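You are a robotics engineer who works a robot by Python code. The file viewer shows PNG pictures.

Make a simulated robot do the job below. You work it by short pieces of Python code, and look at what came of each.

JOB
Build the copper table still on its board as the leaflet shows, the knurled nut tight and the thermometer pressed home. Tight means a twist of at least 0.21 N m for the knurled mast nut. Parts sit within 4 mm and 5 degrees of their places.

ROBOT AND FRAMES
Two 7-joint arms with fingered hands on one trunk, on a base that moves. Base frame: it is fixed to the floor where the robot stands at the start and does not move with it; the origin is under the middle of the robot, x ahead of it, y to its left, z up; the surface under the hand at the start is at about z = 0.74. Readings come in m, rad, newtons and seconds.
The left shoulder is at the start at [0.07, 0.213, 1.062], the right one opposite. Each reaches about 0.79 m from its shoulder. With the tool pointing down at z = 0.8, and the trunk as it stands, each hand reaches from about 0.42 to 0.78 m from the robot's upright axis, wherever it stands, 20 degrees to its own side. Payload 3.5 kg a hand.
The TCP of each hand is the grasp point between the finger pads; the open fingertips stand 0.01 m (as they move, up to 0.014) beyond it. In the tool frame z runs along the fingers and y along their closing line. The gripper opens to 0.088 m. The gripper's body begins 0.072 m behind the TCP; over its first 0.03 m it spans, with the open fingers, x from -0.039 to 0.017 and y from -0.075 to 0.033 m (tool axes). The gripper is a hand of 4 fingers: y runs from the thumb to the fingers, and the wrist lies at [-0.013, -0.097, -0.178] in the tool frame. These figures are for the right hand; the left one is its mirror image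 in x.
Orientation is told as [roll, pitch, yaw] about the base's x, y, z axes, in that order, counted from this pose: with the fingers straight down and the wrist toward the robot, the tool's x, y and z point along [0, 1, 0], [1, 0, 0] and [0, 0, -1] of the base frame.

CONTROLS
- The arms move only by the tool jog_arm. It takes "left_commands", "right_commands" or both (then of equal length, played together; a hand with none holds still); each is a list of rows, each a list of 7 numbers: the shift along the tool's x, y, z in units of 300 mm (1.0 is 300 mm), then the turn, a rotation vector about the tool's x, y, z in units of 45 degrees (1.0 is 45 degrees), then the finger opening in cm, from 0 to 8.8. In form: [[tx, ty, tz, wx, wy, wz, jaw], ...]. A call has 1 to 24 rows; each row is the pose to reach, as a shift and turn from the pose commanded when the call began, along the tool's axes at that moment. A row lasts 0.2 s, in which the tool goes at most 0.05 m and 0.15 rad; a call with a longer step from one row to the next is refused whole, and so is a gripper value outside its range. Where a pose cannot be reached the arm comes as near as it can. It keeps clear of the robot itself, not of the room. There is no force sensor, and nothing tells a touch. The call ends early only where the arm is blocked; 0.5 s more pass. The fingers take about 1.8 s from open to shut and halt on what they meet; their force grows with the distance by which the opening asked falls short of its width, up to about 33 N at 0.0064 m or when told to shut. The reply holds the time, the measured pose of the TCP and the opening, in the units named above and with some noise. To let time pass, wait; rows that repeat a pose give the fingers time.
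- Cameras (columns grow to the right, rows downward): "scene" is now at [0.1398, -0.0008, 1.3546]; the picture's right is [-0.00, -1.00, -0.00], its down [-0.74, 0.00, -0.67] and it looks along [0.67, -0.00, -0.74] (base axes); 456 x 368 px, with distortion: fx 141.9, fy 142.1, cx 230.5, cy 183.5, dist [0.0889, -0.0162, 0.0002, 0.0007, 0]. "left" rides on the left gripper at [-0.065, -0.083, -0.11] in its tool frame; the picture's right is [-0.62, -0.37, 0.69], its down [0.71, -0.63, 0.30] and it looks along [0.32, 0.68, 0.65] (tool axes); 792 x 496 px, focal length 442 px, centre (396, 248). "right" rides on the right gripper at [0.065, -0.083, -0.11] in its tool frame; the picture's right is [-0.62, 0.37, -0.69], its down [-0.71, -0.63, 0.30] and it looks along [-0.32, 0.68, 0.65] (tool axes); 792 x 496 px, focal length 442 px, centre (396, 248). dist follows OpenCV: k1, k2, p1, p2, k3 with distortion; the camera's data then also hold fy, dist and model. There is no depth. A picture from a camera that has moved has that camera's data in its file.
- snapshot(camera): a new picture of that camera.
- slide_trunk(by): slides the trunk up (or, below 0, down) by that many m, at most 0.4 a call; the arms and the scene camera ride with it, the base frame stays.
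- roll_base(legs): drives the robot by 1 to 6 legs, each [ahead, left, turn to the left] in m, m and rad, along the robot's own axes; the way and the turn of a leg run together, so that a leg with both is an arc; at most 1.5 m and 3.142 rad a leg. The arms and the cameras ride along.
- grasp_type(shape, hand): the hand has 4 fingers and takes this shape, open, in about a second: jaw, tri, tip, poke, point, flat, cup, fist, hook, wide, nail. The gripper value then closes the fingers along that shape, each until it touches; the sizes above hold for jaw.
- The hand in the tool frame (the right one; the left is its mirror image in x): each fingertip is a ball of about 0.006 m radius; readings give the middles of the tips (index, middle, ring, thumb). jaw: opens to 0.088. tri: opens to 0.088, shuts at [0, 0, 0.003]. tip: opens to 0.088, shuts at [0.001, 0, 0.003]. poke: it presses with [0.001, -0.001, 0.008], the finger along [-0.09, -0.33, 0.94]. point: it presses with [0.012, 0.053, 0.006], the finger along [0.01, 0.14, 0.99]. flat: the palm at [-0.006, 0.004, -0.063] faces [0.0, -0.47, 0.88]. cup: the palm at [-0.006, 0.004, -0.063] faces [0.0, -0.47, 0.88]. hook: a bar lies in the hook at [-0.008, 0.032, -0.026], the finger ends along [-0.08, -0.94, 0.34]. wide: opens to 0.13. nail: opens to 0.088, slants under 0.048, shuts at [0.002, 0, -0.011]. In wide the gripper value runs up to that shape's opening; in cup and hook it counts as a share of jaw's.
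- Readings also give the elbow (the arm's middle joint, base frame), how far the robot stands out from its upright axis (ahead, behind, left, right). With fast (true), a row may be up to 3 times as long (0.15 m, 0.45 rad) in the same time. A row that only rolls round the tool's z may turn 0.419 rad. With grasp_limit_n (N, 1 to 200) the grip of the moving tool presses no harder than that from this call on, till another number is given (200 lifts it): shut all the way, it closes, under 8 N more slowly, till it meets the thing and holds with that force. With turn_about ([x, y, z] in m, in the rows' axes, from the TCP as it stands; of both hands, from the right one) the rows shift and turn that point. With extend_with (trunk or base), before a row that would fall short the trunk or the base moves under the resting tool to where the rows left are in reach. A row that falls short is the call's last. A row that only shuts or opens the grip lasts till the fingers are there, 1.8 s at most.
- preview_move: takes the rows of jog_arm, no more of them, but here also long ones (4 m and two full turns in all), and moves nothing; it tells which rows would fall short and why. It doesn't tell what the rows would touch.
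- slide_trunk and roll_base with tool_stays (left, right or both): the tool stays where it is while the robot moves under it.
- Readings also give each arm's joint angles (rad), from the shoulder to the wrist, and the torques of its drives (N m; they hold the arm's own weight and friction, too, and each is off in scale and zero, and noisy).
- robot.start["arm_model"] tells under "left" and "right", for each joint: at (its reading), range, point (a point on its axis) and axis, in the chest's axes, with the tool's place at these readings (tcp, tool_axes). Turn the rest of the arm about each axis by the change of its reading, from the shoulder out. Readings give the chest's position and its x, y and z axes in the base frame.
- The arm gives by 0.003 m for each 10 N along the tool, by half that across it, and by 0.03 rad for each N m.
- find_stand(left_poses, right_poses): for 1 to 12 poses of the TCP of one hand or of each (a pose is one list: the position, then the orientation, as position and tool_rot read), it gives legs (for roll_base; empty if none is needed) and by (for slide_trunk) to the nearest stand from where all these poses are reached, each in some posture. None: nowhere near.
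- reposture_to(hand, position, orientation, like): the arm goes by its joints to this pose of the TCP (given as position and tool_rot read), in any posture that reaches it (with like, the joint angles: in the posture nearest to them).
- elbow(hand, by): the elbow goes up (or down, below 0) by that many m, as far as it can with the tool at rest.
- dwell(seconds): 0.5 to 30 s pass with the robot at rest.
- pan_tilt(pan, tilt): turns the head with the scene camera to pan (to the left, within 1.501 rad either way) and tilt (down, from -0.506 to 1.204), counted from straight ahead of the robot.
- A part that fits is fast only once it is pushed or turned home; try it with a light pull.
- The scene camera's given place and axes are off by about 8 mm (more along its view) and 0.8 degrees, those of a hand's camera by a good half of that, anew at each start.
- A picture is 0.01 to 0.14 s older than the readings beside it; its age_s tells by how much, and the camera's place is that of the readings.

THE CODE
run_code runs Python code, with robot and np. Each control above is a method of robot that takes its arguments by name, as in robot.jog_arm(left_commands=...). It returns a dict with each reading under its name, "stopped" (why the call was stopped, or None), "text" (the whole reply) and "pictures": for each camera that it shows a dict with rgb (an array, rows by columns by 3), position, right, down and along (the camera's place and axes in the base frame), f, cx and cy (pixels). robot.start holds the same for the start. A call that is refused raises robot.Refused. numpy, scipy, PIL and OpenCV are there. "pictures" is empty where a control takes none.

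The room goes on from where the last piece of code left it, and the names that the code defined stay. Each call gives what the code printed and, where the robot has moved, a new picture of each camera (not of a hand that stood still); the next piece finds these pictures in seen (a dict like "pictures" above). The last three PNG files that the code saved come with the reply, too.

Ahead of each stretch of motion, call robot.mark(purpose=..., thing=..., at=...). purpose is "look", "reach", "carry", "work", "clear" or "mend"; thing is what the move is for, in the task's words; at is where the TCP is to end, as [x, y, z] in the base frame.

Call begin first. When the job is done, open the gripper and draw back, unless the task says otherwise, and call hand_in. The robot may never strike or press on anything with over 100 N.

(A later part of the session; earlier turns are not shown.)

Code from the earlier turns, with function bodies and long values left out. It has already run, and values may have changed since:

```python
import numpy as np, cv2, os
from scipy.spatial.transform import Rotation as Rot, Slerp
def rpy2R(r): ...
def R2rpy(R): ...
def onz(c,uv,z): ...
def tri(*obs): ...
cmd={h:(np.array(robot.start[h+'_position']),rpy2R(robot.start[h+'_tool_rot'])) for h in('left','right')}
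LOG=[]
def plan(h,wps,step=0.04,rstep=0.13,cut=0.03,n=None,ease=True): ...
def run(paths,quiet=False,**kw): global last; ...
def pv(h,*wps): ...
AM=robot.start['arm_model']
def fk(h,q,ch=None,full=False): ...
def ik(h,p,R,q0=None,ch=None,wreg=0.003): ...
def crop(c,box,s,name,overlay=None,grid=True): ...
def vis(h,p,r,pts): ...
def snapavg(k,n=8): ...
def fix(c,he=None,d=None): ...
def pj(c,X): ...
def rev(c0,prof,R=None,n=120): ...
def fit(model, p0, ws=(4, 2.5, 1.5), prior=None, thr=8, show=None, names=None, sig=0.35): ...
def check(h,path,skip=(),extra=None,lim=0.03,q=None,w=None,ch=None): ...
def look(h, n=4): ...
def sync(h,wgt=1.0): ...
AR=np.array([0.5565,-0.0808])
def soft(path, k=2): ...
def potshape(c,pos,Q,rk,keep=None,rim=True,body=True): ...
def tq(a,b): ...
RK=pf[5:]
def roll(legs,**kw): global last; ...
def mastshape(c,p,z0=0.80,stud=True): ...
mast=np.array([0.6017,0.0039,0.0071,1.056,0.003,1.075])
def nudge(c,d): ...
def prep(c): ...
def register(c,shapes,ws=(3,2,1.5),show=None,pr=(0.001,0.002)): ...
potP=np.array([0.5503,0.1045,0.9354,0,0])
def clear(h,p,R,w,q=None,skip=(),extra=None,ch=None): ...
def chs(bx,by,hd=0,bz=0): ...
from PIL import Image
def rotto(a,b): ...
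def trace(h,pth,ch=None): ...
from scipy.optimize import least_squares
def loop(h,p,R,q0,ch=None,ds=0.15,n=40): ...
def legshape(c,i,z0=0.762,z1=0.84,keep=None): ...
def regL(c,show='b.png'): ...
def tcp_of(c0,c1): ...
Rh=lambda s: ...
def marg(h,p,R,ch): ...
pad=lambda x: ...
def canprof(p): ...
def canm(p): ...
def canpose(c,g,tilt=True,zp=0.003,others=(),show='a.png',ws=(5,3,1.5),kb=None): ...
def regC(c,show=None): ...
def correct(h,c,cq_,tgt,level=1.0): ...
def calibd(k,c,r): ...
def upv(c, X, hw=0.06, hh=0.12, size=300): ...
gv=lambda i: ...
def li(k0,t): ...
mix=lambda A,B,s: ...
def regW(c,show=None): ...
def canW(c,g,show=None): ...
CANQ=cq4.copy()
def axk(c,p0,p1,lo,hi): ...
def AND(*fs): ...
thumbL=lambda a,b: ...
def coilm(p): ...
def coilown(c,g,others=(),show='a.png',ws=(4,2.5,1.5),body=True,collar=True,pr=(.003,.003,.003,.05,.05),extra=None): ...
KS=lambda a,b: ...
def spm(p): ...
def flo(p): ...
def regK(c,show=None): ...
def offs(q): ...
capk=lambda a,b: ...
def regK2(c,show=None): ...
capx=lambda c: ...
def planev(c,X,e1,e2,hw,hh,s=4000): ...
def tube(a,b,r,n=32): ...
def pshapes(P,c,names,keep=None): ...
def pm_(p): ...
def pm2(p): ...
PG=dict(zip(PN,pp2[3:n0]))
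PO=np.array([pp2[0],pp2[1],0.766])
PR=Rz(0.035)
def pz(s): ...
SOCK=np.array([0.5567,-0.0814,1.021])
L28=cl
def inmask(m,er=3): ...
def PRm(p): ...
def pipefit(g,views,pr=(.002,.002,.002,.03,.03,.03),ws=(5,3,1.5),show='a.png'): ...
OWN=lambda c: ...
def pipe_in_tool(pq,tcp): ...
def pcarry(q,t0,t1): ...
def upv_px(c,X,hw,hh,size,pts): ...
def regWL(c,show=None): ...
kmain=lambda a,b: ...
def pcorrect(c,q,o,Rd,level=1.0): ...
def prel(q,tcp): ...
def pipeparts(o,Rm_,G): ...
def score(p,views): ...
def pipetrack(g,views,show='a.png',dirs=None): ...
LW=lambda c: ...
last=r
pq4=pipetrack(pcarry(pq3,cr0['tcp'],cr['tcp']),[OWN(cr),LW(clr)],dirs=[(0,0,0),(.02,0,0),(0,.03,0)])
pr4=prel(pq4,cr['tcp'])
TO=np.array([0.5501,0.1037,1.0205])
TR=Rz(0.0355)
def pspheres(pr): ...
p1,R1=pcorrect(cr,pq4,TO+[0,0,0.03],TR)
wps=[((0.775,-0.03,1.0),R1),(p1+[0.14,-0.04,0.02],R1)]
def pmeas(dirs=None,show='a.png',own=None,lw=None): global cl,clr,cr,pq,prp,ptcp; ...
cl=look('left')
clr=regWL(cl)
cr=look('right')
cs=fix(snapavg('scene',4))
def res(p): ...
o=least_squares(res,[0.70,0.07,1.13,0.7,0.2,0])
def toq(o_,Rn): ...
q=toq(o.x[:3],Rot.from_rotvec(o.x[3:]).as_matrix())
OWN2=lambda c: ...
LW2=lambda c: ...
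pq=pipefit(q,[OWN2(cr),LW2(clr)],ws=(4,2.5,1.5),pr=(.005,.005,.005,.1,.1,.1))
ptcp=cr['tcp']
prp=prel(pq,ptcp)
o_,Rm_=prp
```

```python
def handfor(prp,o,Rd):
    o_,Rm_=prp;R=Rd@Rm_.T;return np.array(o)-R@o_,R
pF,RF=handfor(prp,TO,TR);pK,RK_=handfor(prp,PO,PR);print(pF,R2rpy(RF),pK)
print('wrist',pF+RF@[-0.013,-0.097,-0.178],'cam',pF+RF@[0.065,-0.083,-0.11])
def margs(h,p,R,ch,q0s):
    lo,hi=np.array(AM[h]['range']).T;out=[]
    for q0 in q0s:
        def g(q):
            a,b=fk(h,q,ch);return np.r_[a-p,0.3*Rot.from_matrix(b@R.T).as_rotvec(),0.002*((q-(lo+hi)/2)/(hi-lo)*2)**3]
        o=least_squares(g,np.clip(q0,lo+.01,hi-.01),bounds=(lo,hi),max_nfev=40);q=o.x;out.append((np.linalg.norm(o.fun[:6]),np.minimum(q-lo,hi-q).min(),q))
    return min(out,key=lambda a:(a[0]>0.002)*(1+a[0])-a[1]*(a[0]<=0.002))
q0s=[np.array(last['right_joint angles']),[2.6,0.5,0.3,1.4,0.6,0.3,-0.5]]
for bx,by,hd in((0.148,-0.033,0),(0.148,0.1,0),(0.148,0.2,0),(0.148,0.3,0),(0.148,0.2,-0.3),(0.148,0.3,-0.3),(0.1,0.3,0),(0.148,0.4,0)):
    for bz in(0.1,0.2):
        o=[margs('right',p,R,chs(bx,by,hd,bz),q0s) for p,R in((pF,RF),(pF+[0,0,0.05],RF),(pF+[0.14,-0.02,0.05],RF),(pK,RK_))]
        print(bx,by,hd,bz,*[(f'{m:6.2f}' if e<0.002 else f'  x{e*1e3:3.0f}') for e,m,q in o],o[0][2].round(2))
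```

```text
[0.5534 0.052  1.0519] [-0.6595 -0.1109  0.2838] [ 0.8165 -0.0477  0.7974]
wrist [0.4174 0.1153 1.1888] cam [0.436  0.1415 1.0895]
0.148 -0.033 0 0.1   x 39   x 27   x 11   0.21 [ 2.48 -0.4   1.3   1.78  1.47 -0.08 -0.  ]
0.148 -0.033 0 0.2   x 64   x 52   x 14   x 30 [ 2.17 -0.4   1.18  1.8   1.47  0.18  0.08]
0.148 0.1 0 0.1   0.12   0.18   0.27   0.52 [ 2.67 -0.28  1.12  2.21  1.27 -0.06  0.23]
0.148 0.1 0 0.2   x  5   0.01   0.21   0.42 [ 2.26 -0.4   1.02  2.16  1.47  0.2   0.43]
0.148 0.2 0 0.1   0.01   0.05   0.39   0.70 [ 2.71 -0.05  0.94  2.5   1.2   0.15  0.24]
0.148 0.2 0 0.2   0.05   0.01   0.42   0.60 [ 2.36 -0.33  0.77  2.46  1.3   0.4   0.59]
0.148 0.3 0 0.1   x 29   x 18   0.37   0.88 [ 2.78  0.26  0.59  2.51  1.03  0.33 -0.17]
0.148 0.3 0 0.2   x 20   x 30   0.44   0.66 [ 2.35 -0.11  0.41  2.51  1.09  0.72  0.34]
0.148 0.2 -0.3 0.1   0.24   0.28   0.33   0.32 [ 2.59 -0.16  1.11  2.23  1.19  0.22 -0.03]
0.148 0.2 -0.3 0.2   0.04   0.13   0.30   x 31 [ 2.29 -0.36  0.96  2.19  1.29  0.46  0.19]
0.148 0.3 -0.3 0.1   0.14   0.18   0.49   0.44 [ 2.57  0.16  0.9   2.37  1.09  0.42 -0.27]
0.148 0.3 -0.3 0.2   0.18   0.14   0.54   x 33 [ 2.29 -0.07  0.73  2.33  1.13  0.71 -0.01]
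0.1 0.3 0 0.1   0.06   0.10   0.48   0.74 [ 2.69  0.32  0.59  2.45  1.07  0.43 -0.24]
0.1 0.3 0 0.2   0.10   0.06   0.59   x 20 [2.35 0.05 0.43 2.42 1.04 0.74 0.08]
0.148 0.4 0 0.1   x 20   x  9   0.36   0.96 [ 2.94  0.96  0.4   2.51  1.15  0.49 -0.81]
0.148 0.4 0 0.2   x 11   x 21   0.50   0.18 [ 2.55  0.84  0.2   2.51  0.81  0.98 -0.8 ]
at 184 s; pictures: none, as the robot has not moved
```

```python
q0s=[[2.6,0.0,1.1,2.0,1.1,0.1,0.0]]
for bz in(0.0,0.1):
  for bx in(0.06,0.1,0.148):
    for by,hd in((0.1,0),(0.17,0),(0.24,0),(0.1,-0.15),(0.17,-0.15),(0.24,-0.15),(0.24,-0.3)):
        o=[margs('right',p,R,chs(bx,by,hd,bz),q0s) for p,R in((pF,RF),(pF+[0,0,0.05],RF),(pF+[0.12,0,0.05],RF))]
        if all(e<0.002 and m>0.17 for e,m,q in o): print(bx,by,hd,bz,*[f'{m:6.2f}' for e,m,q in o],o[0][2].round(2))
```

```text
0.06 0.17 -0.15 0.0   0.30   0.23   0.21 [ 2.66 -0.04  1.02  1.85  1.16 -0.02 -0.44]
0.06 0.24 -0.15 0.0   0.30   0.23   0.41 [ 2.67  0.17  0.94  1.98  1.12  0.07 -0.54]
0.06 0.24 -0.3 0.0   0.37   0.31   0.24 [ 2.58  0.06  1.05  1.83  1.1   0.08 -0.63]
0.1 0.24 -0.3 0.0   0.30   0.24   0.33 [ 2.66  0.1   1.09  2.    1.13  0.07 -0.52]
0.06 0.17 0 0.1   0.32   0.31   0.39 [ 2.54 -0.06  0.83  2.11  1.15  0.19 -0.09]
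0.06 0.24 0 0.1   0.28   0.28   0.47 [ 2.58  0.14  0.7   2.23  1.08  0.32 -0.2 ]
0.06 0.17 -0.15 0.1   0.26   0.31   0.26 [ 2.47 -0.14  0.95  1.95  1.16  0.2  -0.22]
0.06 0.24 -0.15 0.1   0.38   0.37   0.45 [ 2.49  0.06  0.84  2.08  1.08  0.32 -0.32]
0.06 0.24 -0.3 0.1   0.38   0.38   0.31 [ 2.4  -0.02  0.97  1.93  1.09  0.32 -0.45]
0.1 0.17 0 0.1   0.25   0.24   0.38 [ 2.62 -0.08  0.9   2.26  1.19  0.15  0.06]
0.1 0.17 -0.15 0.1   0.25   0.28   0.29 [ 2.55 -0.15  0.99  2.11  1.19  0.17 -0.06]
0.1 0.24 -0.15 0.1   0.26   0.30   0.43 [ 2.57  0.05  0.87  2.25  1.12  0.31 -0.16]
0.1 0.24 -0.3 0.1   0.35   0.35   0.36 [ 2.49 -0.03  0.98  2.11  1.12  0.32 -0.29]
0.148 0.17 -0.15 0.1   0.22   0.22   0.31 [ 2.65 -0.18  1.09  2.3   1.22  0.12  0.12]
0.148 0.24 -0.3 0.1   0.21   0.25   0.40 [ 2.58 -0.04  1.03  2.31  1.16  0.3  -0.1 ]
at 184 s; pictures: none, as the robot has not moved
```

```python
SC=[(i,r.get('t'),c['position'].round(2)) for i,(k,c,r) in enumerate(LOG) if k=='scene'];print(SC[-8:])
s1=fix(LOG[[i for i,t,p in SC if t and abs(t-98.2)<0.3][-1]][1])
a=cv2.resize(s1['rgb'][90:330,0:200],None,fx=4,fy=4,interpolation=cv2.INTER_CUBIC);b=crop(cs,(0,90,200,330),4,None);a=crop(s1,(0,90,200,330),4,None)
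Image.fromarray(np.hstack([a,b])).save('a.png')
q=np.array(last['right_joint angles'])
for s in np.linspace(0,1,5):
    q,e,m=ik('right',*cmd['right'],q,chs(0.148-0.078*s,-0.033+0.213*s,0,0.104));print(q.round(2),round(e,4),round(m,2))
print(last['left_elbow'],last['stands out'])
```

```text
[(4, None, array([0.29, 0.  , 1.35])), (7, None, array([0.29, 0.  , 1.36])), (14, 9.4, array([0.29, 0.  , 1.36])), (75, 73.5, array([0.26, 0.  , 1.35])), (100, 98.2, array([ 0.26, -0.  ,  1.36])), (110, 125.0, array([ 0.07, -0.52,  1.36])), (163, 184.4, array([ 0.29, -0.02,  1.46]))]
[ 2.26  0.06  1.29  1.44  1.18 -0.07 -0.23] 0.0 0.28
[ 2.25  0.2   1.25  1.49  1.15 -0.06 -0.33] 0.0 0.32
[ 2.24  0.33  1.21  1.5   1.11 -0.07 -0.45] 0.0 0.36
[ 2.24  0.44  1.16  1.46  1.06 -0.1  -0.59] 0.0 0.4
[ 2.23  0.52  1.11  1.38  1.02 -0.15 -0.74] 0.0 0.44
[0.233, 0.476, 1.1656] [0.581, 0.265, 0.572, 0.273]
at 184 s; pictures: a.png
```

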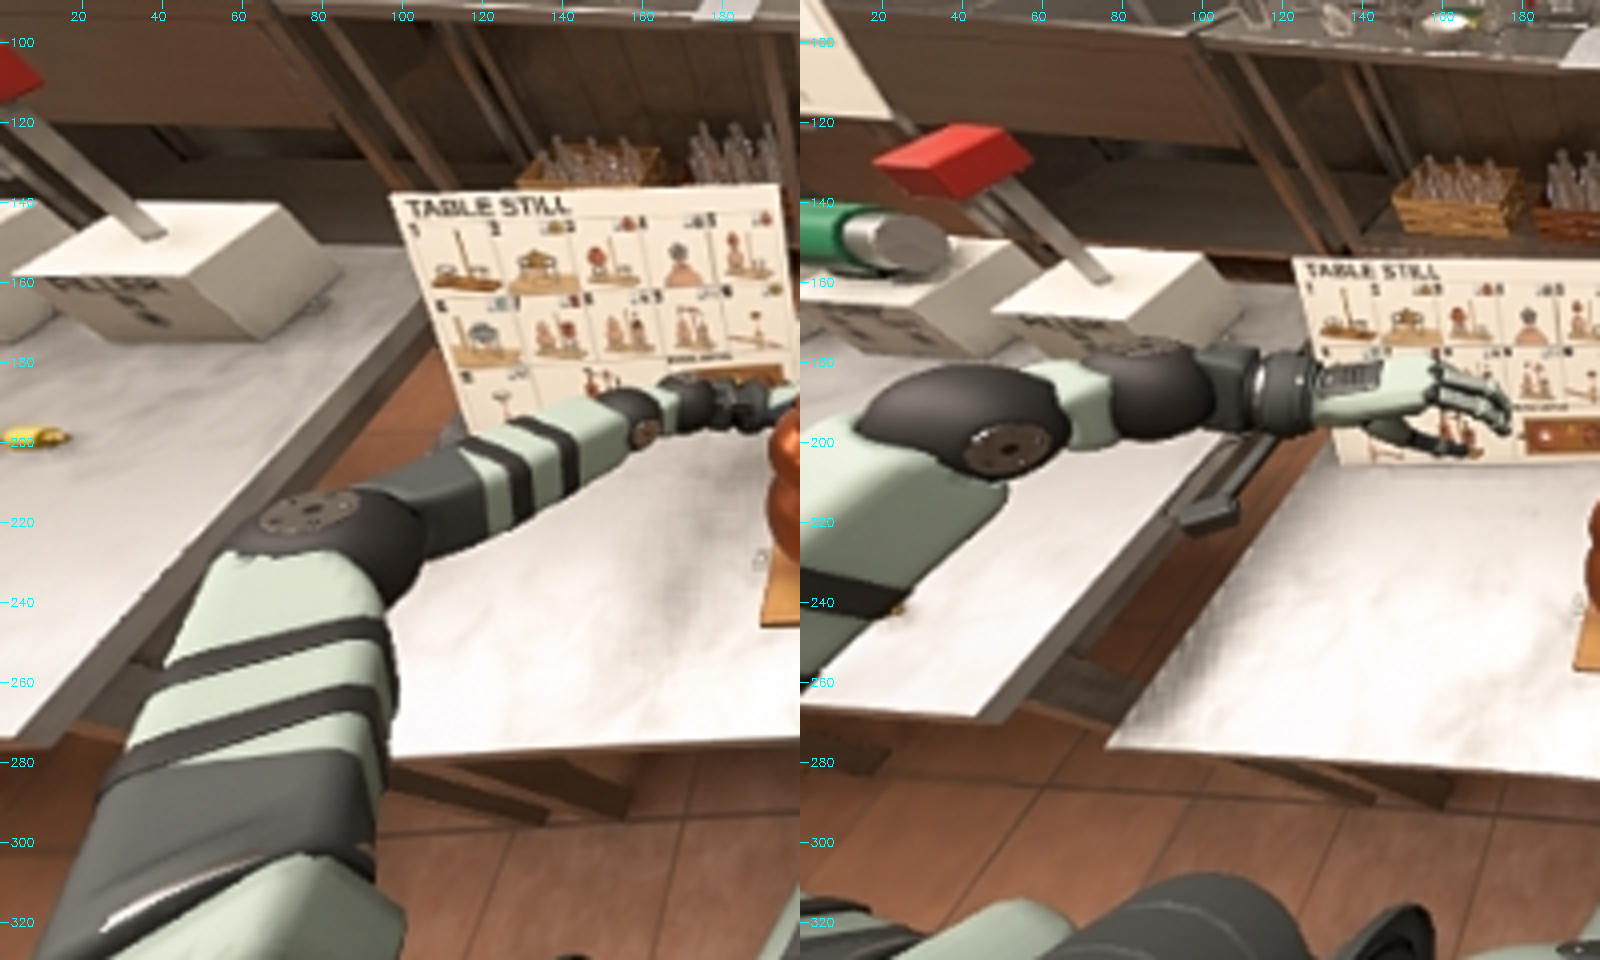

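```python
print('side table corner',tri((s1,(4,273)),(cs,(44,268))),'box',tri((s1,(47,158)),(cs,(82,169))),'lever',tri((s1,(10,110)),(cs,(57,129))))
print('leg',onz(cs,(160,292),0),onz(cs,(143,290),0))
chN=chs(0.07,0.18,0,0.104)
KP={'spout':[0.55,0.1037,1.02],'colL':[0.55,0.1037,1.06],'stud':[0.6017,0.0039,1.075],'tabH':[0.6017,0.0039,1.10],'sock':[*AR,1.022],'colR':[*AR,1.06],'now':[0.67,-0.07,1.02],'nowL':[0.69,0.07,1.13]}
for P,rpy in (((0.665,0.23,1.04),(0,-0.6,-1.65)),((0.68,0.22,1.04),(0,-0.6,-1.75)),((0.66,0.25,1.03),(0,-0.7,-1.6)),((0.69,0.24,1.05),(0,-0.6,-1.9))):
    e,m,q=margs('left',np.array(P),rpy2R(rpy),chN,[last['left_joint angles']]);print(round(e,3),round(m,2),q.round(2));vis('left',P,rpy,KP)
    o=clear('left',np.array(P),rpy2R(rpy),0.034,q,ch=chN);print([(k,round(v[0]*1e3),v[1]) for k,v in o.items() if v[0]<0.1])
```

```text
side table corner (array([0.3639, 0.6531, 0.862 ]), [0.0004, 0.0004]) box (array([0.765 , 0.7929, 0.9535]), [0.0, 0.0]) lever (array([0.8671, 0.8769, 1.1021]), [0.0003, 0.0003])
leg [0.3911 0.5577 0.    ] [0.3913 0.697  0.    ]
0.0 0.82 [ 1.67  0.42  1.01  0.85 -0.48 -1.19 -1.29]
(0.665, 0.23, 1.04) (0, -0.6, -1.65) cam [0.61 0.36 1.08] spout(573,99) colL(519,51) stud(430,112) tabH(405,90) sock(500,110) colR(470,83) now(426,204) nowL(285,166)
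[]
0.0 0.43 [ 1.58  0.23  1.22  0.47 -0.06 -1.49 -1.63]
(0.68, 0.22, 1.04) (0, -0.6, -1.75) cam [0.64 0.36 1.08] spout(575,96) colL(522,47) stud(424,119) tabH(399,98) sock(489,123) colR(459,97) now(417,217) nowL(280,167)
[]
0.0 0.87 [ 1.61  0.52  1.05  0.93 -0.56 -1.14 -1.28]
(0.66, 0.25, 1.03) (0, -0.7, -1.6) cam [0.6  0.39 1.06] spout(574,103) colL(522,57) stud(449,116) tabH(426,96) sock(523,116) colR(494,90) now(448,206) nowL(309,163)
[]
0.025 0.16 [ 1.57  0.12  1.21  0.2   0.   -1.75 -1.73]
(0.69, 0.24, 1.05) (0, -0.6, -1.9) cam [0.67 0.38 1.09] spout(548,128) colL(502,87) stud(411,154) tabH(388,135) sock(463,161) colR(436,138) now(401,247) nowL(285,193)X
[]
at 184 s; pictures: none, as the robot has not moved
```

```python
robot.mark(purpose='mend',thing='pipe',at=[float(v) for v in pF.round(4)])
r=roll([[-0.078,0.213,0]],tool_stays='right')
sync('right',1.0);sync('left',0.7)
cr=look('right');prep(cr)
q=pipefit(pcarry(pq,ptcp,cr['tcp']),[OWN2(cr)],ws=(6,4,2.5,1.5),pr=(.005,.005,.005,.1,.1,.1));pr_=prel(q,cr['tcp'])
print('turn in the hand',np.degrees(Rot.from_matrix(pr_[1]@prp[1].T).as_rotvec()),(pr_[0]-prp[0])*1e3,r['right_fingertips'])
```

```text
t 189.5 stopped None
left [0.486, 0.4553, 1.0609] [0.002, -0.546, -1.181] w 0.0333 err mm [-1.   0.2  1.5] q [2.133, 1.634, 1.164, 1.998, 0.646, -0.754, -1.901] tq [5.23, -5.65, 6.16, -1.09, -0.98, -0.41, -0.02]
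right [0.6925, 0.0184, 1.1195] [0.046, -0.038, 0.111] w 0.0 err mm [ 0.5  8.7 -1. ] q [2.25, 0.527, 1.101, 1.415, 1.018, -0.134, -0.714] tq [16.0, -2.17, 5.09, -4.12, -1.05, 0.38, 0.05]
[0.0705, 0.1806, 0.001]
sync right [ 0.3  8.3 -1.2] [-6.8 -0.7  1.9]
sync left [-1.2 -0.2  0.9] [ 0.6  0.4 -2.6]
fit [ 0.6912  0.0775  1.1285  0.6932  0.1604 -0.0783] sd mm [ 0.14  0.03  0.16  0.75  2.04 10.23] med [(80, 0.27), (50, 0.67), (41, 0.51), (37, 0.44), (54, 0.29)]
turn in the hand [-0.4708  0.2128  0.0484] [-0.1872 -1.763  -0.7825] [[0.0048, 0.0013, 0.004], [-0.0099, 0.0029, 0.0015], [-0.023, 0.0071, 0.0001], [-0.0022, 0.0007, -0.0003]]
at 190 s; pictures: scene, right, left, a.png
```

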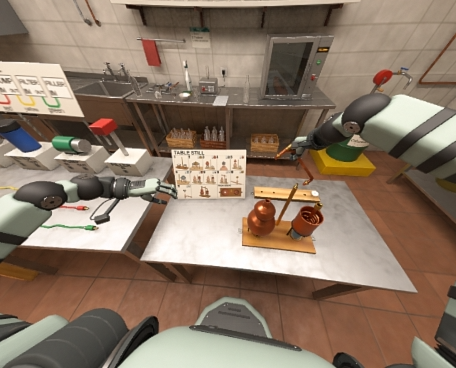

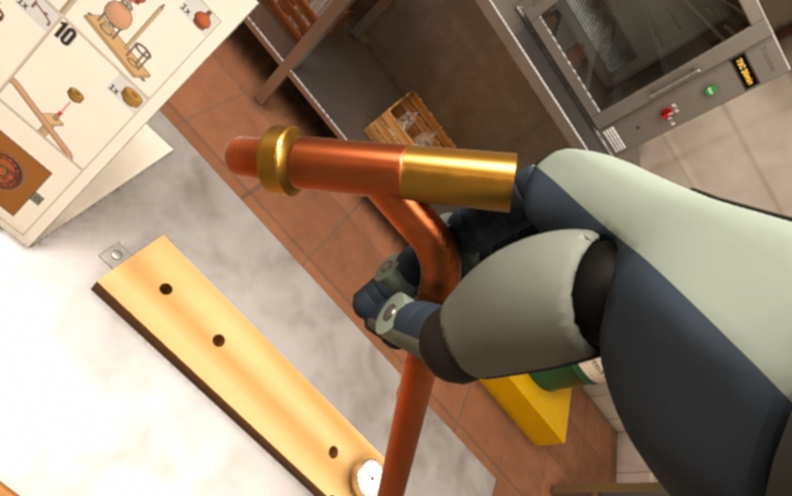

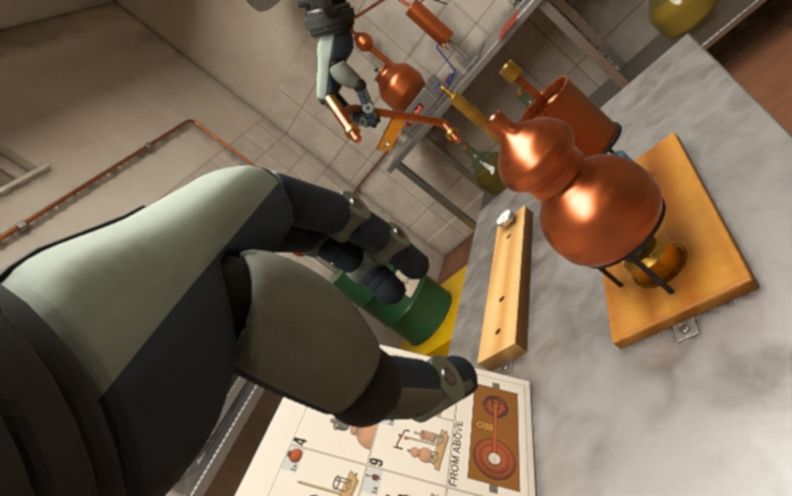

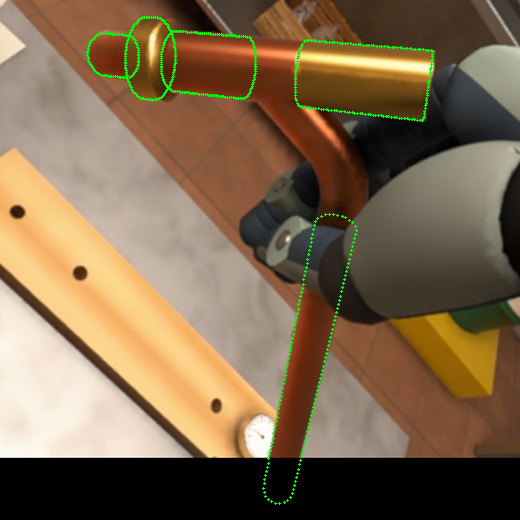

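```python
cl=look('left');prep(cl)
clr=register(cl,lambda c:mastshape(c,mast,1.03)+[(c,rev([0.550,0.1037],[(1.008,0.0107),(1.020,0.0107)]),axk(c,[0.55,0.1,0.9],[0.55,0.1,1.0],-0.3,1.1)),(c,rev(SOCK,[(0,0.0108),(-0.021,0.0108)]),axk(c,SOCK-[0,0,.1],SOCK,-0.3,1.1))]+potshape(c,potP[:3],np.eye(3),RK,lambda a,b:(b[:,1]>0.1),rim=False),pr=(0.002,0.003));prep(clr)
pq=pipefit(q,[OWN2(cr),(clr,['colL','spL','colR','spR','main','tab'],{'main':lambda a,b:a[:,0]>385})],ws=(3,2,1.5),pr=(.005,.005,.005,.1,.1,.1));ptcp=cr['tcp'];prp=prel(pq,ptcp);pe=pspheres(prp)
p1,R1=pcorrect(cr,pq,TO+[0.125,-0.02,0.06],TR);print(p1,R2rpy(R1))
PWL=np.array([0.665,0.235,1.04]);RWL=rpy2R([0,-0.6,-1.65])
wl=[(PWL,RWL,3.4)];wr=[(p1,R1)]
n=14;PL=soft(plan('left',wl,n=n),2);PRr=soft(plan('right',wr,0.02,0.06,n=n),2);print(len(PL),len(PRr))
check('left',PL,lim=0.08);check('right',PRr,extra=pe,w=0.0,lim=0.08);pv('left',*wl);pv('right',*wr,(p1+[-0.125,0.02,-0.01],R1),(p1+[-0.125,0.02,-0.06],R1));
```

```text
fit [-0.0001 -0.0004  0.002  -0.0005 -0.0005  0.003 ] sd mm [0.41 0.38 0.4  0.68 0.74 0.61] med [(16, 0.48), (9, 1.06), (18, 0.94), (19, 0.63), (73, 0.22)]
fit [ 0.6907  0.0775  1.1292  0.7001  0.1708 -0.0414] sd mm [0.06 0.02 0.05 0.35 1.32 1.09] med [(79, 0.33), (49, 0.54), (40, 0.72), (38, 0.6), (56, 0.21), (9, 1.01), (7, 1.09), (7, 0.81), (6, 1.09), (36, 0.6), (27, 0.52)]
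[0.6788 0.0321 1.1115] [-0.6714 -0.1123  0.2463]
16 16
rows 16 ik err 0.0 limit margin 0.54 q end [ 1.67  0.46  1.25  0.93  0.11 -1.18 -1.75] []
rows 16 ik err 0.0 limit margin 0.23 q end [ 2.32  0.16  0.94  1.57  1.23  0.23 -0.7 ] [('mast', 64, 'thumb', 15)]
every row is in reach
left fingertips at the last pose, as now bent (base frame): [[0.656, 0.215, 1.05], [0.671, 0.214, 1.051], [0.689, 0.265, 1.076], [0.667, 0.254, 1.024]]
every row is in reach
right fingertips at the last pose, as now bent (base frame): [[0.555, 0.055, 1.045], [0.556, 0.045, 1.056], [0.563, 0.036, 1.065], [0.554, 0.051, 1.052]]
at 190 s; pictures: scene, a.png
```

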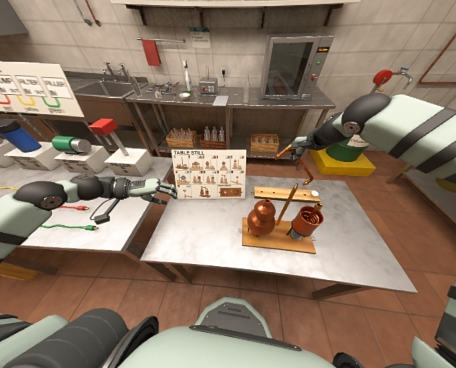

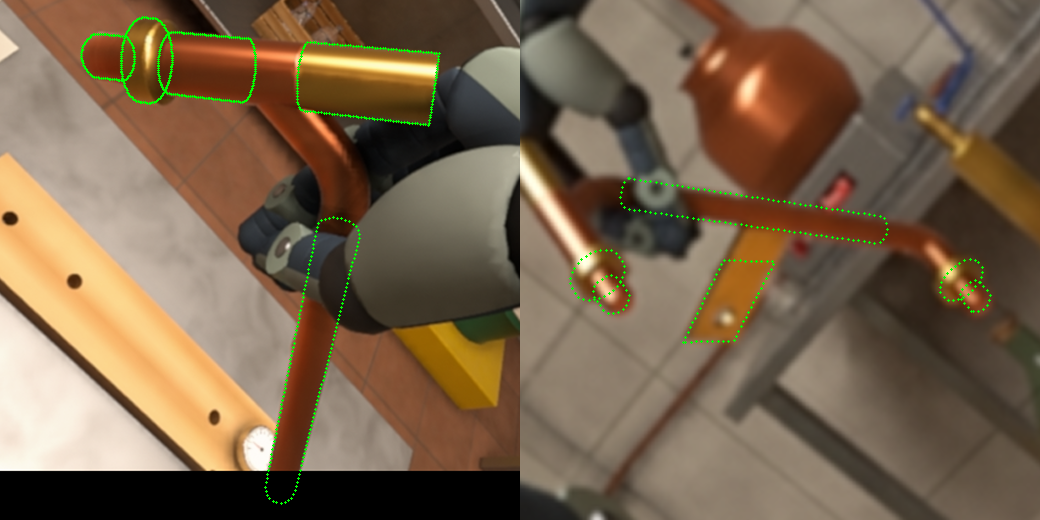

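```python
r=run({'left':PL,'right':PRr})
cr=look('right');prep(cr);cl=look('left');prep(cl);sync('right',0)
q=pipefit(pcarry(pq,ptcp,cr['tcp']),[OWN2(cr)],ws=(8,5,2.5,1.5),pr=(.005,.005,.005,.1,.1,.1));pr_=prel(q,cr['tcp'])
print('turn in the hand',np.degrees(Rot.from_matrix(pr_[1]@prp[1].T).as_rotvec()),(pr_[0]-prp[0])*1e3,r['right_fingertips'])
```

```text
t 193.7 stopped None
left [0.6656, 0.2363, 1.04] [0.004, -0.599, -1.65] w 0.0333 err mm [0.6 1.3 0. ] q [1.684, 0.49, 1.203, 0.986, 0.026, -1.154, -1.688] tq [16.65, -0.61, 5.64, -1.55, -0.85, -0.16, 0.03]
right [0.6777, 0.0329, 1.1099] [-0.667, -0.11, 0.248] w 0.0 err mm [-1.1  0.8 -1.6] q [2.344, 0.155, 0.925, 1.6, 1.23, 0.222, -0.674] tq [15.76, 1.21, 3.15, -4.66, 0.34, 0.77, 0.03]
sync right [-1.1  0.6 -1.3] [ 3.2  3.4 -0.2]
fit [ 0.6728  0.0856  1.0804  0.0206  0.0178 -0.0155] sd mm [0.16 0.06 0.11 0.64 1.86 2.98] med [(75, 0.24), (51, 0.85), (40, 0.41), (35, 0.32), (54, 0.19)]
turn in the hand [2.3399 0.8194 2.0027] [ 0.4149 -0.6267 -1.7435] [[0.0048, 0.0013, 0.004], [-0.0098, 0.0017, 0.0009], [-0.0225, 0.0052, 0.0003], [-0.0005, 0.0016, 0.0001]]
at 194 s; pictures: scene, right, left, a.png
```

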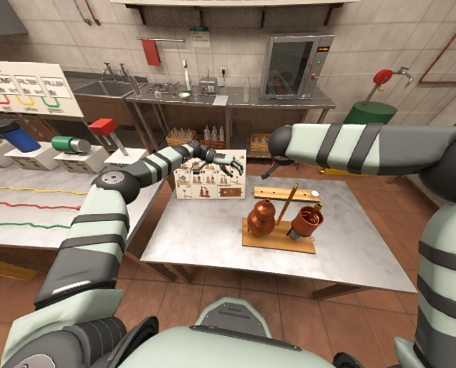

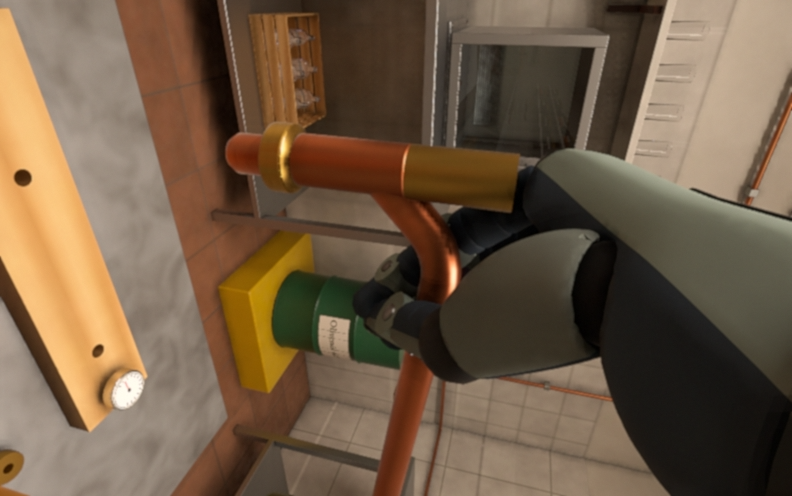

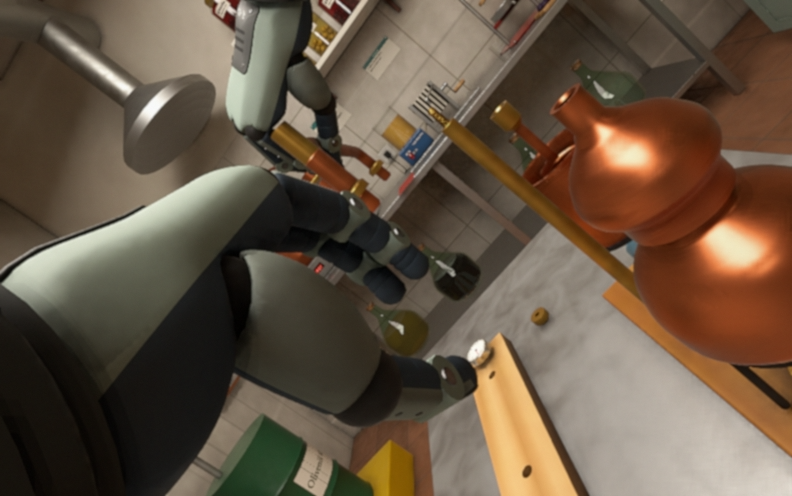

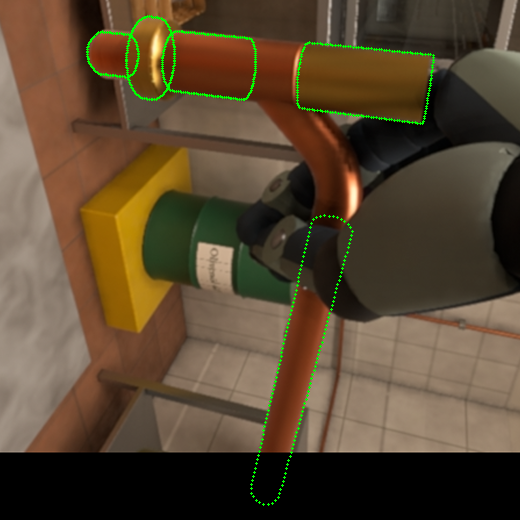

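```python
SPOUT=np.array([0.550,0.1037,1.020])
def cupshape(c,P,r_,h,rng=(-0.3,1.1)): return [(c,rev(P,[(0,r_),(-h,r_)],n=60),axk(c,P-[0,0,.1],P,*rng))]
def regV(c,show=None,z0=0.86,cups=True):
    return register(c,lambda c:mastshape(c,mast,z0)+(cupshape(c,SPOUT,0.0107,0.012)+cupshape(c,SOCK,0.0108,0.021) if cups else [])+potshape(c,potP[:3],np.eye(3),RK,lambda a,b:(b[:,1]>0.3)&(a[:,0]<780),rim=False),show=show,pr=(0.002,0.003))
clr=regV(cl,'b.png');prep(clr);L30=clr
s1_=fit(lambda p:cupshape(clr,p,0.0107,0.012)+cupshape(L28r,p,0.0107,0.012),SPOUT,ws=(3,2,1.5),prior=[.001]*3,thr=4) if 'L28r' in globals() else None
L28r=regWL(L28);prep(L28r)
s1_=fit(lambda p:cupshape(clr,p,0.0107,0.012)+cupshape(L28r,p,0.0107,0.012),SPOUT,ws=(3,2,1.5),prior=[.001]*3,thr=4)
s2_=fit(lambda p:cupshape(clr,p,0.0108,0.021)+cupshape(L28r,p,0.0108,0.021),SOCK,ws=(3,2,1.5),prior=[.001]*3,thr=4)
LV=lambda c:(c,['well','left','colR','spR'],{'left':lambda a,b:b[:,1]<0})
pq=pipetrack(q,[OWN2(cr),LV(clr)],dirs=[(0,0,0),(0,0,.03),(0,0,-.03),(0,0,.06)]);print(np.degrees(pq[3:]));ptcp=cr['tcp'];prp=prel(pq,ptcp)
```

```text
fit [-0.0007 -0.0014 -0.0025 -0.0027 -0.0035  0.0008] sd mm [0.18 0.2  0.17 0.55 0.51 0.3 ] med [(134, 0.16), (14, 0.41), (33, 0.21), (20, 0.32), (36, 0.33)]
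fit [ 0.001   0.0002  0.0009  0.0008 -0.0029  0.0026] sd mm [0.19 0.17 0.14 0.46 0.52 0.37] med [(51, 0.58), (14, 1.0), (34, 0.46), (31, 0.39), (40, 0.15), (41, 0.26)]
fit [0.5501 0.1039 1.0201] sd mm [0.04 0.12 0.07] med [(34, 0.32), (35, 0.34)]
fit [ 0.5568 -0.0815  1.0211] sd mm [0.1  0.41 0.12] med [(25, 0.46), (30, 0.37)]
scores [np.float64(0.53), np.float64(0.52), np.float64(0.51), np.float64(0.37)]
fit [ 0.6729  0.0854  1.0805  0.0234  0.0441 -0.0199] sd mm [0.06 0.02 0.04 0.38 1.42 1.27] med [(74, 0.26), (51, 1.29), (40, 1.41), (35, 0.39), (53, 0.23), (41, 0.63), (6, 1.65), (7, 1.39), (8, 0.57)]
[ 1.3398  2.5242 -1.1389]
at 194 s; pictures: b.png, a.png
```

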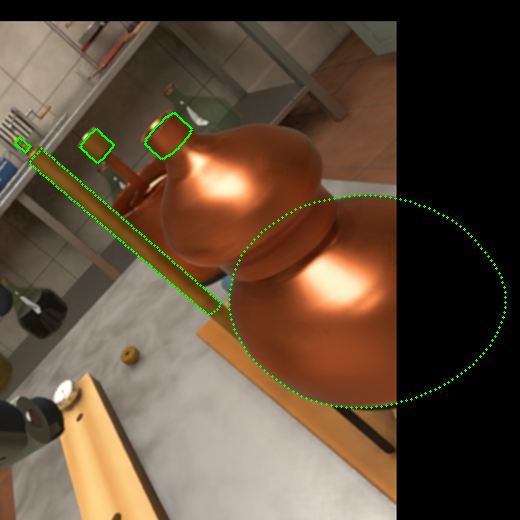

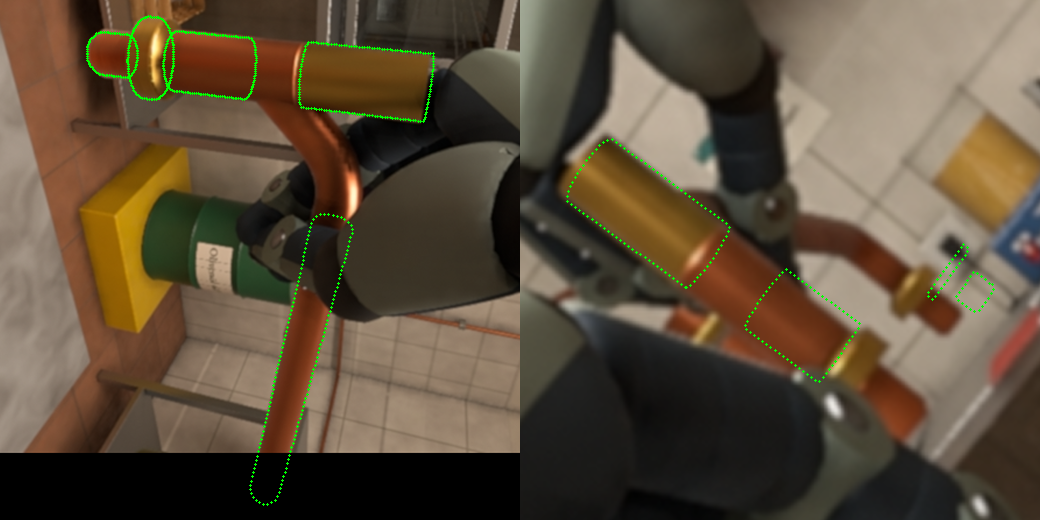

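```python
crop(clr,(260,100,420,230),6,'b.png')
def byend(q,c,uv):
    def res(p): return np.r_[(pj(c,p[:3]+PRm(p)@[0,-PG['L'],0.0017])[0]-uv),(p-q)/np.array([.0003,.0003,.0003,.02,.005,.05])]
    return least_squares(res,q).x
q=byend(pq,clr,np.array([375.5,168.5]));print(q)
FREE=['rl','rw','rc','hc','hw','ls','rs']
def m(p):
    G=dict(PG);G.update(zip(FREE,p[6:13]));P=pipeparts(p[:3],PRm(p),G);c2=nudge(clr,np.r_[p[13:16],0,0,0])
    return pshapes(P,*OWN2(cr))+pshapes(P,c2,*LV(c2)[1:])
pf=fit(m,np.r_[q,[PG[k] for k in FREE],0,0,0],ws=(4,2.5,1.5),prior=[.005]*3+[.1]*3+[.0003,.0001,.0003,.0005,.0005,.001,.0003]+[.0005]*3,thr=4,show='a.png')
print(np.degrees(pf[3:6]),dict(zip(FREE,(pf[6:13]*1e3).round(2))))
```

```text
[0.6729 0.0854 1.0805 0.0002 0.044  0.0483]
fit [ 0.6747  0.0851  1.0793  0.0143 -0.004   0.0285  0.0074  0.0074  0.0098  0.0034  0.0681  0.0133  0.0058  0.0023  0.0004  0.0004] sd mm [0.1  0.03 0.04 0.38 1.32 1.12 0.02 0.01 0.04 0.5  0.21 0.07 0.03 0.12 0.14 0.47] med [(78, 0.26), (49, 0.08), (41, 0.25), (39, 0.39), (54, 0.36), (43, 0.32), (10, 0.18), (9, 0.25), (11, 0.47)]
[ 0.8192 -0.2312  1.634 ] {'rl': np.float64(7.44), 'rw': np.float64(7.44), 'rc': np.float64(9.77), 'hc': np.float64(3.44), 'hw': np.float64(68.08), 'ls': np.float64(13.25), 'rs': np.float64(5.85)}
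at 194 s; pictures: b.png, a.png
```

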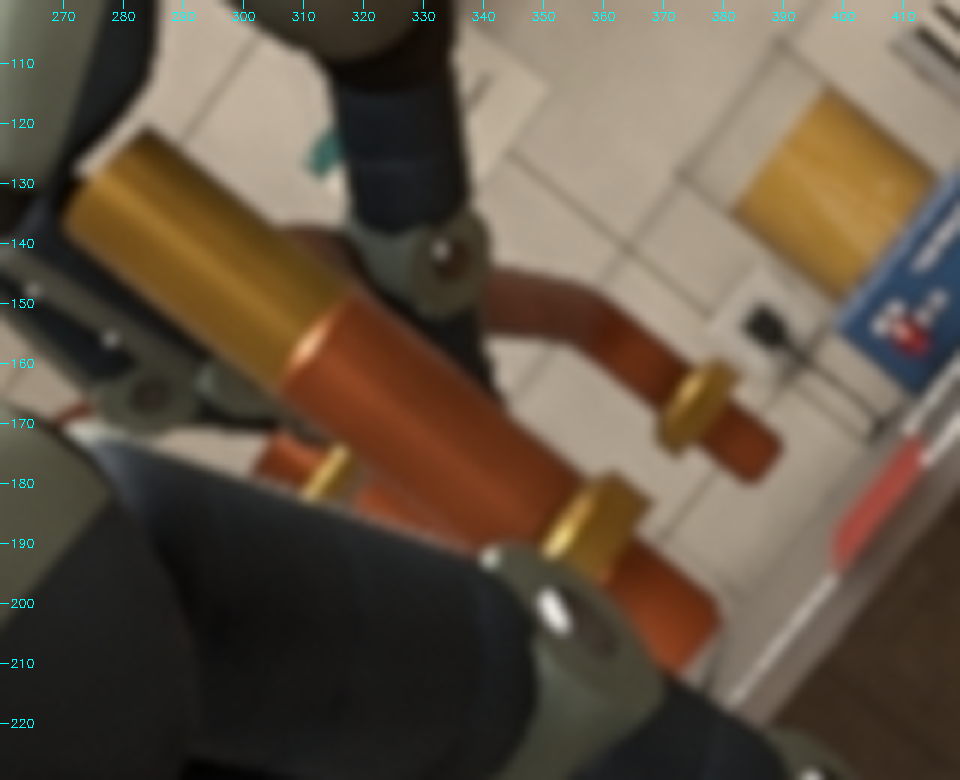

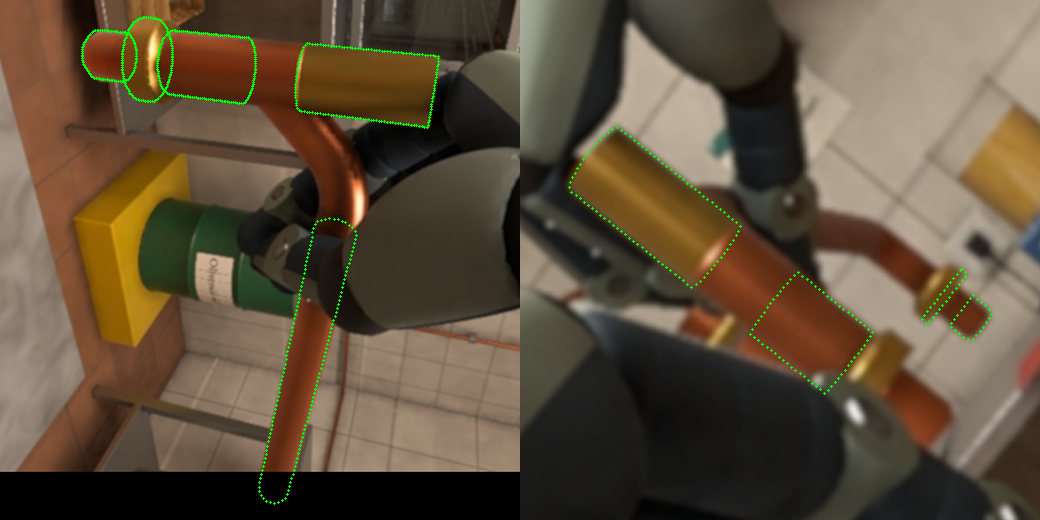

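```python
PG.update(zip(FREE,pf[6:13]));pq=pf[:6].copy();ptcp=cr['tcp'];prp=prel(pq,ptcp);pe=pspheres(prp)
robot.mark(purpose='carry',thing='pipe',at=[float(v) for v in pF.round(4)])
p1,R1=pcorrect(cr,pq,TO+[0,0,0.028],TR)
wr=[(p1+[0.02,-0.002,0.02],R1),(p1,R1)]
pth=soft(plan('right',wr,0.02,0.05,0.02),2);check('right',pth+[(p1-[0,0,0.028],R1,0)],w=0.0,lim=0.08);check('right',pth,extra=pe,w=0.0,lim=0.03)
r=run({'right':pth})
cr=look('right');prep(cr);cl=look('left');prep(cl);sync('right',0)
clr=regV(cl);prep(clr)
crop(clr,(380,0,600,150),5,'b.png');
```

```text
rows 11 ik err 0.0 limit margin 0.2 q end [ 2.51 -0.01  0.88  2.17  1.27  0.21 -0.05] [('mast', 34, 'thumb', 3), ('helmtop', 40, 'index', 10), ('helm', 58, 'index', 10)]
rows 10 ik err 0.0 limit margin 0.2 q end [ 2.57  0.03  0.91  2.15  1.27  0.15 -0.12] [('mast', 11, 'held', 9), ('coiltop', 13, 'held', 9), ('helmtop', 15, 'held', 9)]
t 196.6 stopped None
right [0.5537, 0.0516, 1.0794] [-0.681, -0.102, 0.25] w 0.0 err mm [-1.   0.5 -2.1] q [2.608, 0.007, 0.88, 2.159, 1.223, 0.124, -0.108] tq [10.91, 3.69, 1.14, -4.43, 1.08, 0.67, -0.05]
sync right [-1.1  0.6 -2.1] [ 2.9  5.1 -4.4]
fit [ 0.001  -0.0009  0.0005 -0.0045 -0.0013  0.0003] sd mm [0.19 0.21 0.18 0.57 0.55 0.3 ] med [(131, 0.23), (14, 0.21), (31, 0.62), (24, 0.52), (37, 0.27)]
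at 197 s; pictures: scene, right, b.png
```

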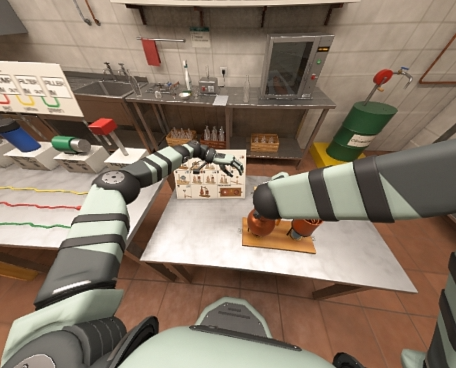

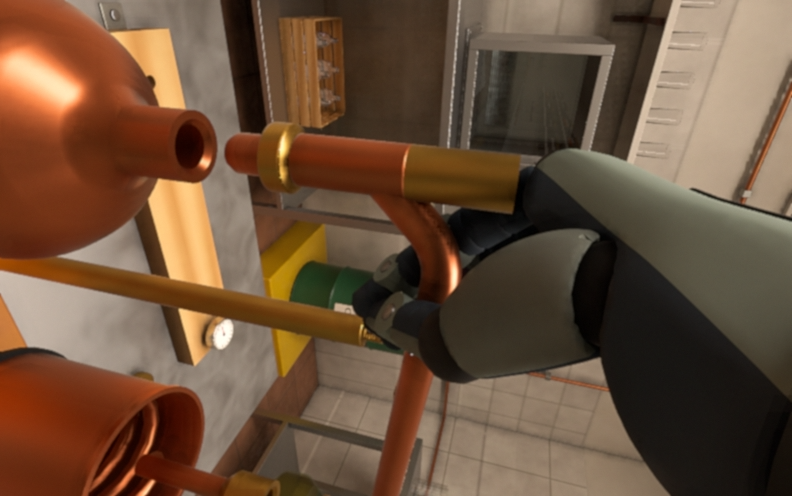

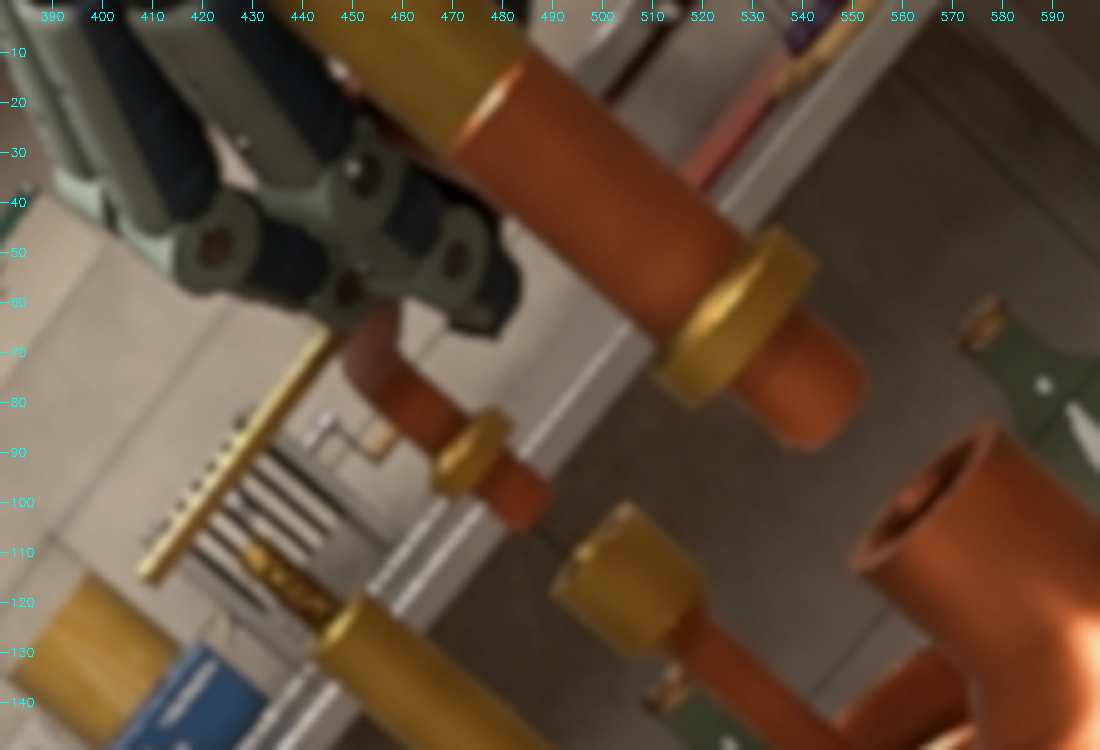

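```python
PG['hc']=0.0042
def statL(c): return mastshape(c,mast,0.9)+cupshape(c,SPOUT,0.0107,0.012)+cupshape(c,SOCK,0.0108,0.021)
def statR(c):
    Qc=tq(*CANQ[3:5])
    return [(c,rev(mast[:2],[(0.85,mast[2]),(mast[3],mast[2])],n=36),AND(axk(c,[*mast[:2],0.9],[*mast[:2],1.0],-0.3,0.3),lambda a,b:(a[:,0]>20)&(a[:,0]<345)))]+cupshape(c,SPOUT,0.0107,0.012)+[(c,rev(CANQ[:3],[(0.1018,0.0433),(0.1045,0.0433)],Qc),lambda a,b:(b[:,0]>0.2)&(a[:,1]<470)),(c,rev(SOCK,[(0,0.0108),(-0.021,0.0108)],n=60),lambda a,b:(b[:,1]<-0.3)&(a[:,1]<490))]
LNAMES=['left','colL','spL','colR','spR','right','tab']
def joint(g,cl,cr,lnames=None,rnames=None,ws=(5,3,2,1.5),show='a.png',sl=statL,sr=statR,kl=None):
    def m(p):
        a=nudge(cl,p[6:12]);b=nudge(cr,p[12:18]);P=pipeparts(p[:3],PRm(p),PG);o=OWN2(b)
        return sl(a)+pshapes(P,a,lnames or LNAMES,kl or {'tab':lambda a,b:a[:,0]<440})+sr(b)+pshapes(P,b,rnames or o[1],o[2])
    return fit(m,g,ws=ws,prior=[.005]*3+[.05]*3+([.001]*3+[.002]*3)*2,thr=4,show=show)
def poffs(p):
    T=lambda X:p[:3]+PRm(p)@X
    a=T([0,0,-0.0133])-SPOUT;b=T([0,-PG['L'],-0.0133])-SOCK;c=T([PG['xh'],-PG['sh'],0.0365])-[mast[0],mast[1],1.075]
    print('left spigot',(a*1e3).round(1),'right spigot',(b*1e3).round(1),'tab hole',(c*1e3).round(1),'pitch roll yaw',np.degrees(p[3:6]).round(2));return a,b,c
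g=np.r_[pcarry(pq,ptcp,cr['tcp']),0.001,-0.0009,0.0005,-0.0045,-0.0013,0.0003,np.zeros(6)]
J=joint(g,cl,cr);poffs(J);
```

```text
fit [ 0.55    0.104   1.0467 -0.0065 -0.0217  0.0471  0.0023 -0.0012 -0.0003 -0.004  -0.0053  0.0083 -0.002  -0.0001  0.      0.0029  0.0083 -0.0042] sd mm [0.06 0.03 0.06 0.35 0.95 0.78 0.26 0.24 0.3  0.61 0.6  0.49 0.09 0.08 0.08 0.42 0.38 0.19] med [(137, 0.35), (14, 1.14), (34, 0.74), (26, 0.25), (26, 0.66), (20, 0.28), (20, 0.3), (12, 1.03), (12, 0.91), (8, 0.2), (43, 0.36), (127, 0.16), (71, 0.12), (30, 0.15), (27, 1.52), (78, 0.46), (50, 0.13), (42, 0.32), (39, 0.33), (58, 0.42)]
left spigot [ 0.3  0.2 13.4] right spigot [ 2.2  0.7 13.7] tab hole [0.6 0.6 9.9] pitch roll yaw [-0.37 -1.24  2.7 ]
at 197 s; pictures: a.png
```

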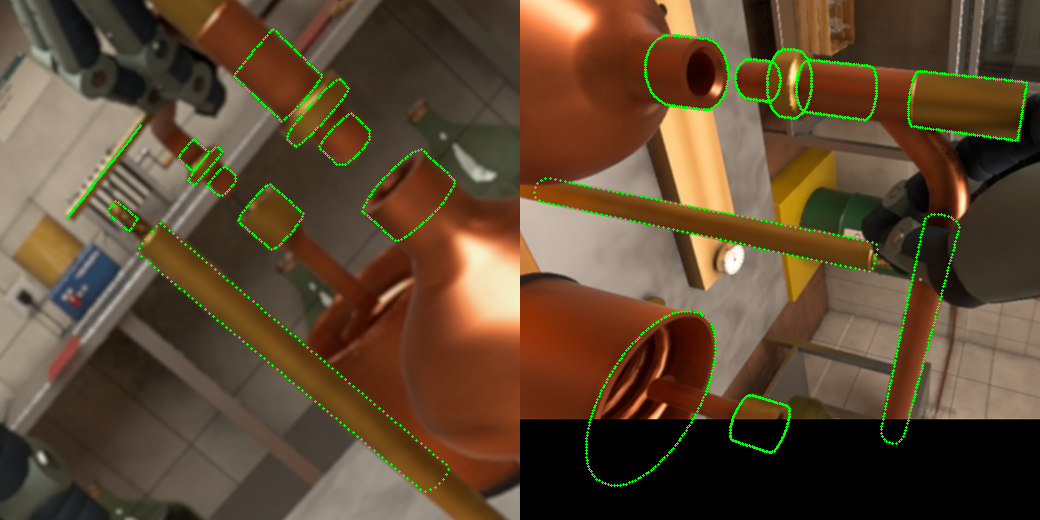

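```python
def plumb(c,X,hw=0.02,hh=0.03,size=360,dz=0.01):
    t=upv(c,np.array(X)+[0,0,dz],hw,hh,size).copy();s=size/(2*hw)
    for d_ in(-0.006,0,0.006): x=int(round(size/2-0.5+d_*s));t[::4,x]=(0,255,0)
    return t
def plumbs(J,name='b.png'):
    a=nudge(cl,J[6:12]);b=nudge(cr,J[12:18])
    Image.fromarray(np.hstack([plumb(a,SPOUT),plumb(a,[*mast[:2],1.065]),plumb(a,SOCK),plumb(b,SPOUT)])).save(name)
plumbs(J)
```

```text
at 197 s; pictures: b.png
```

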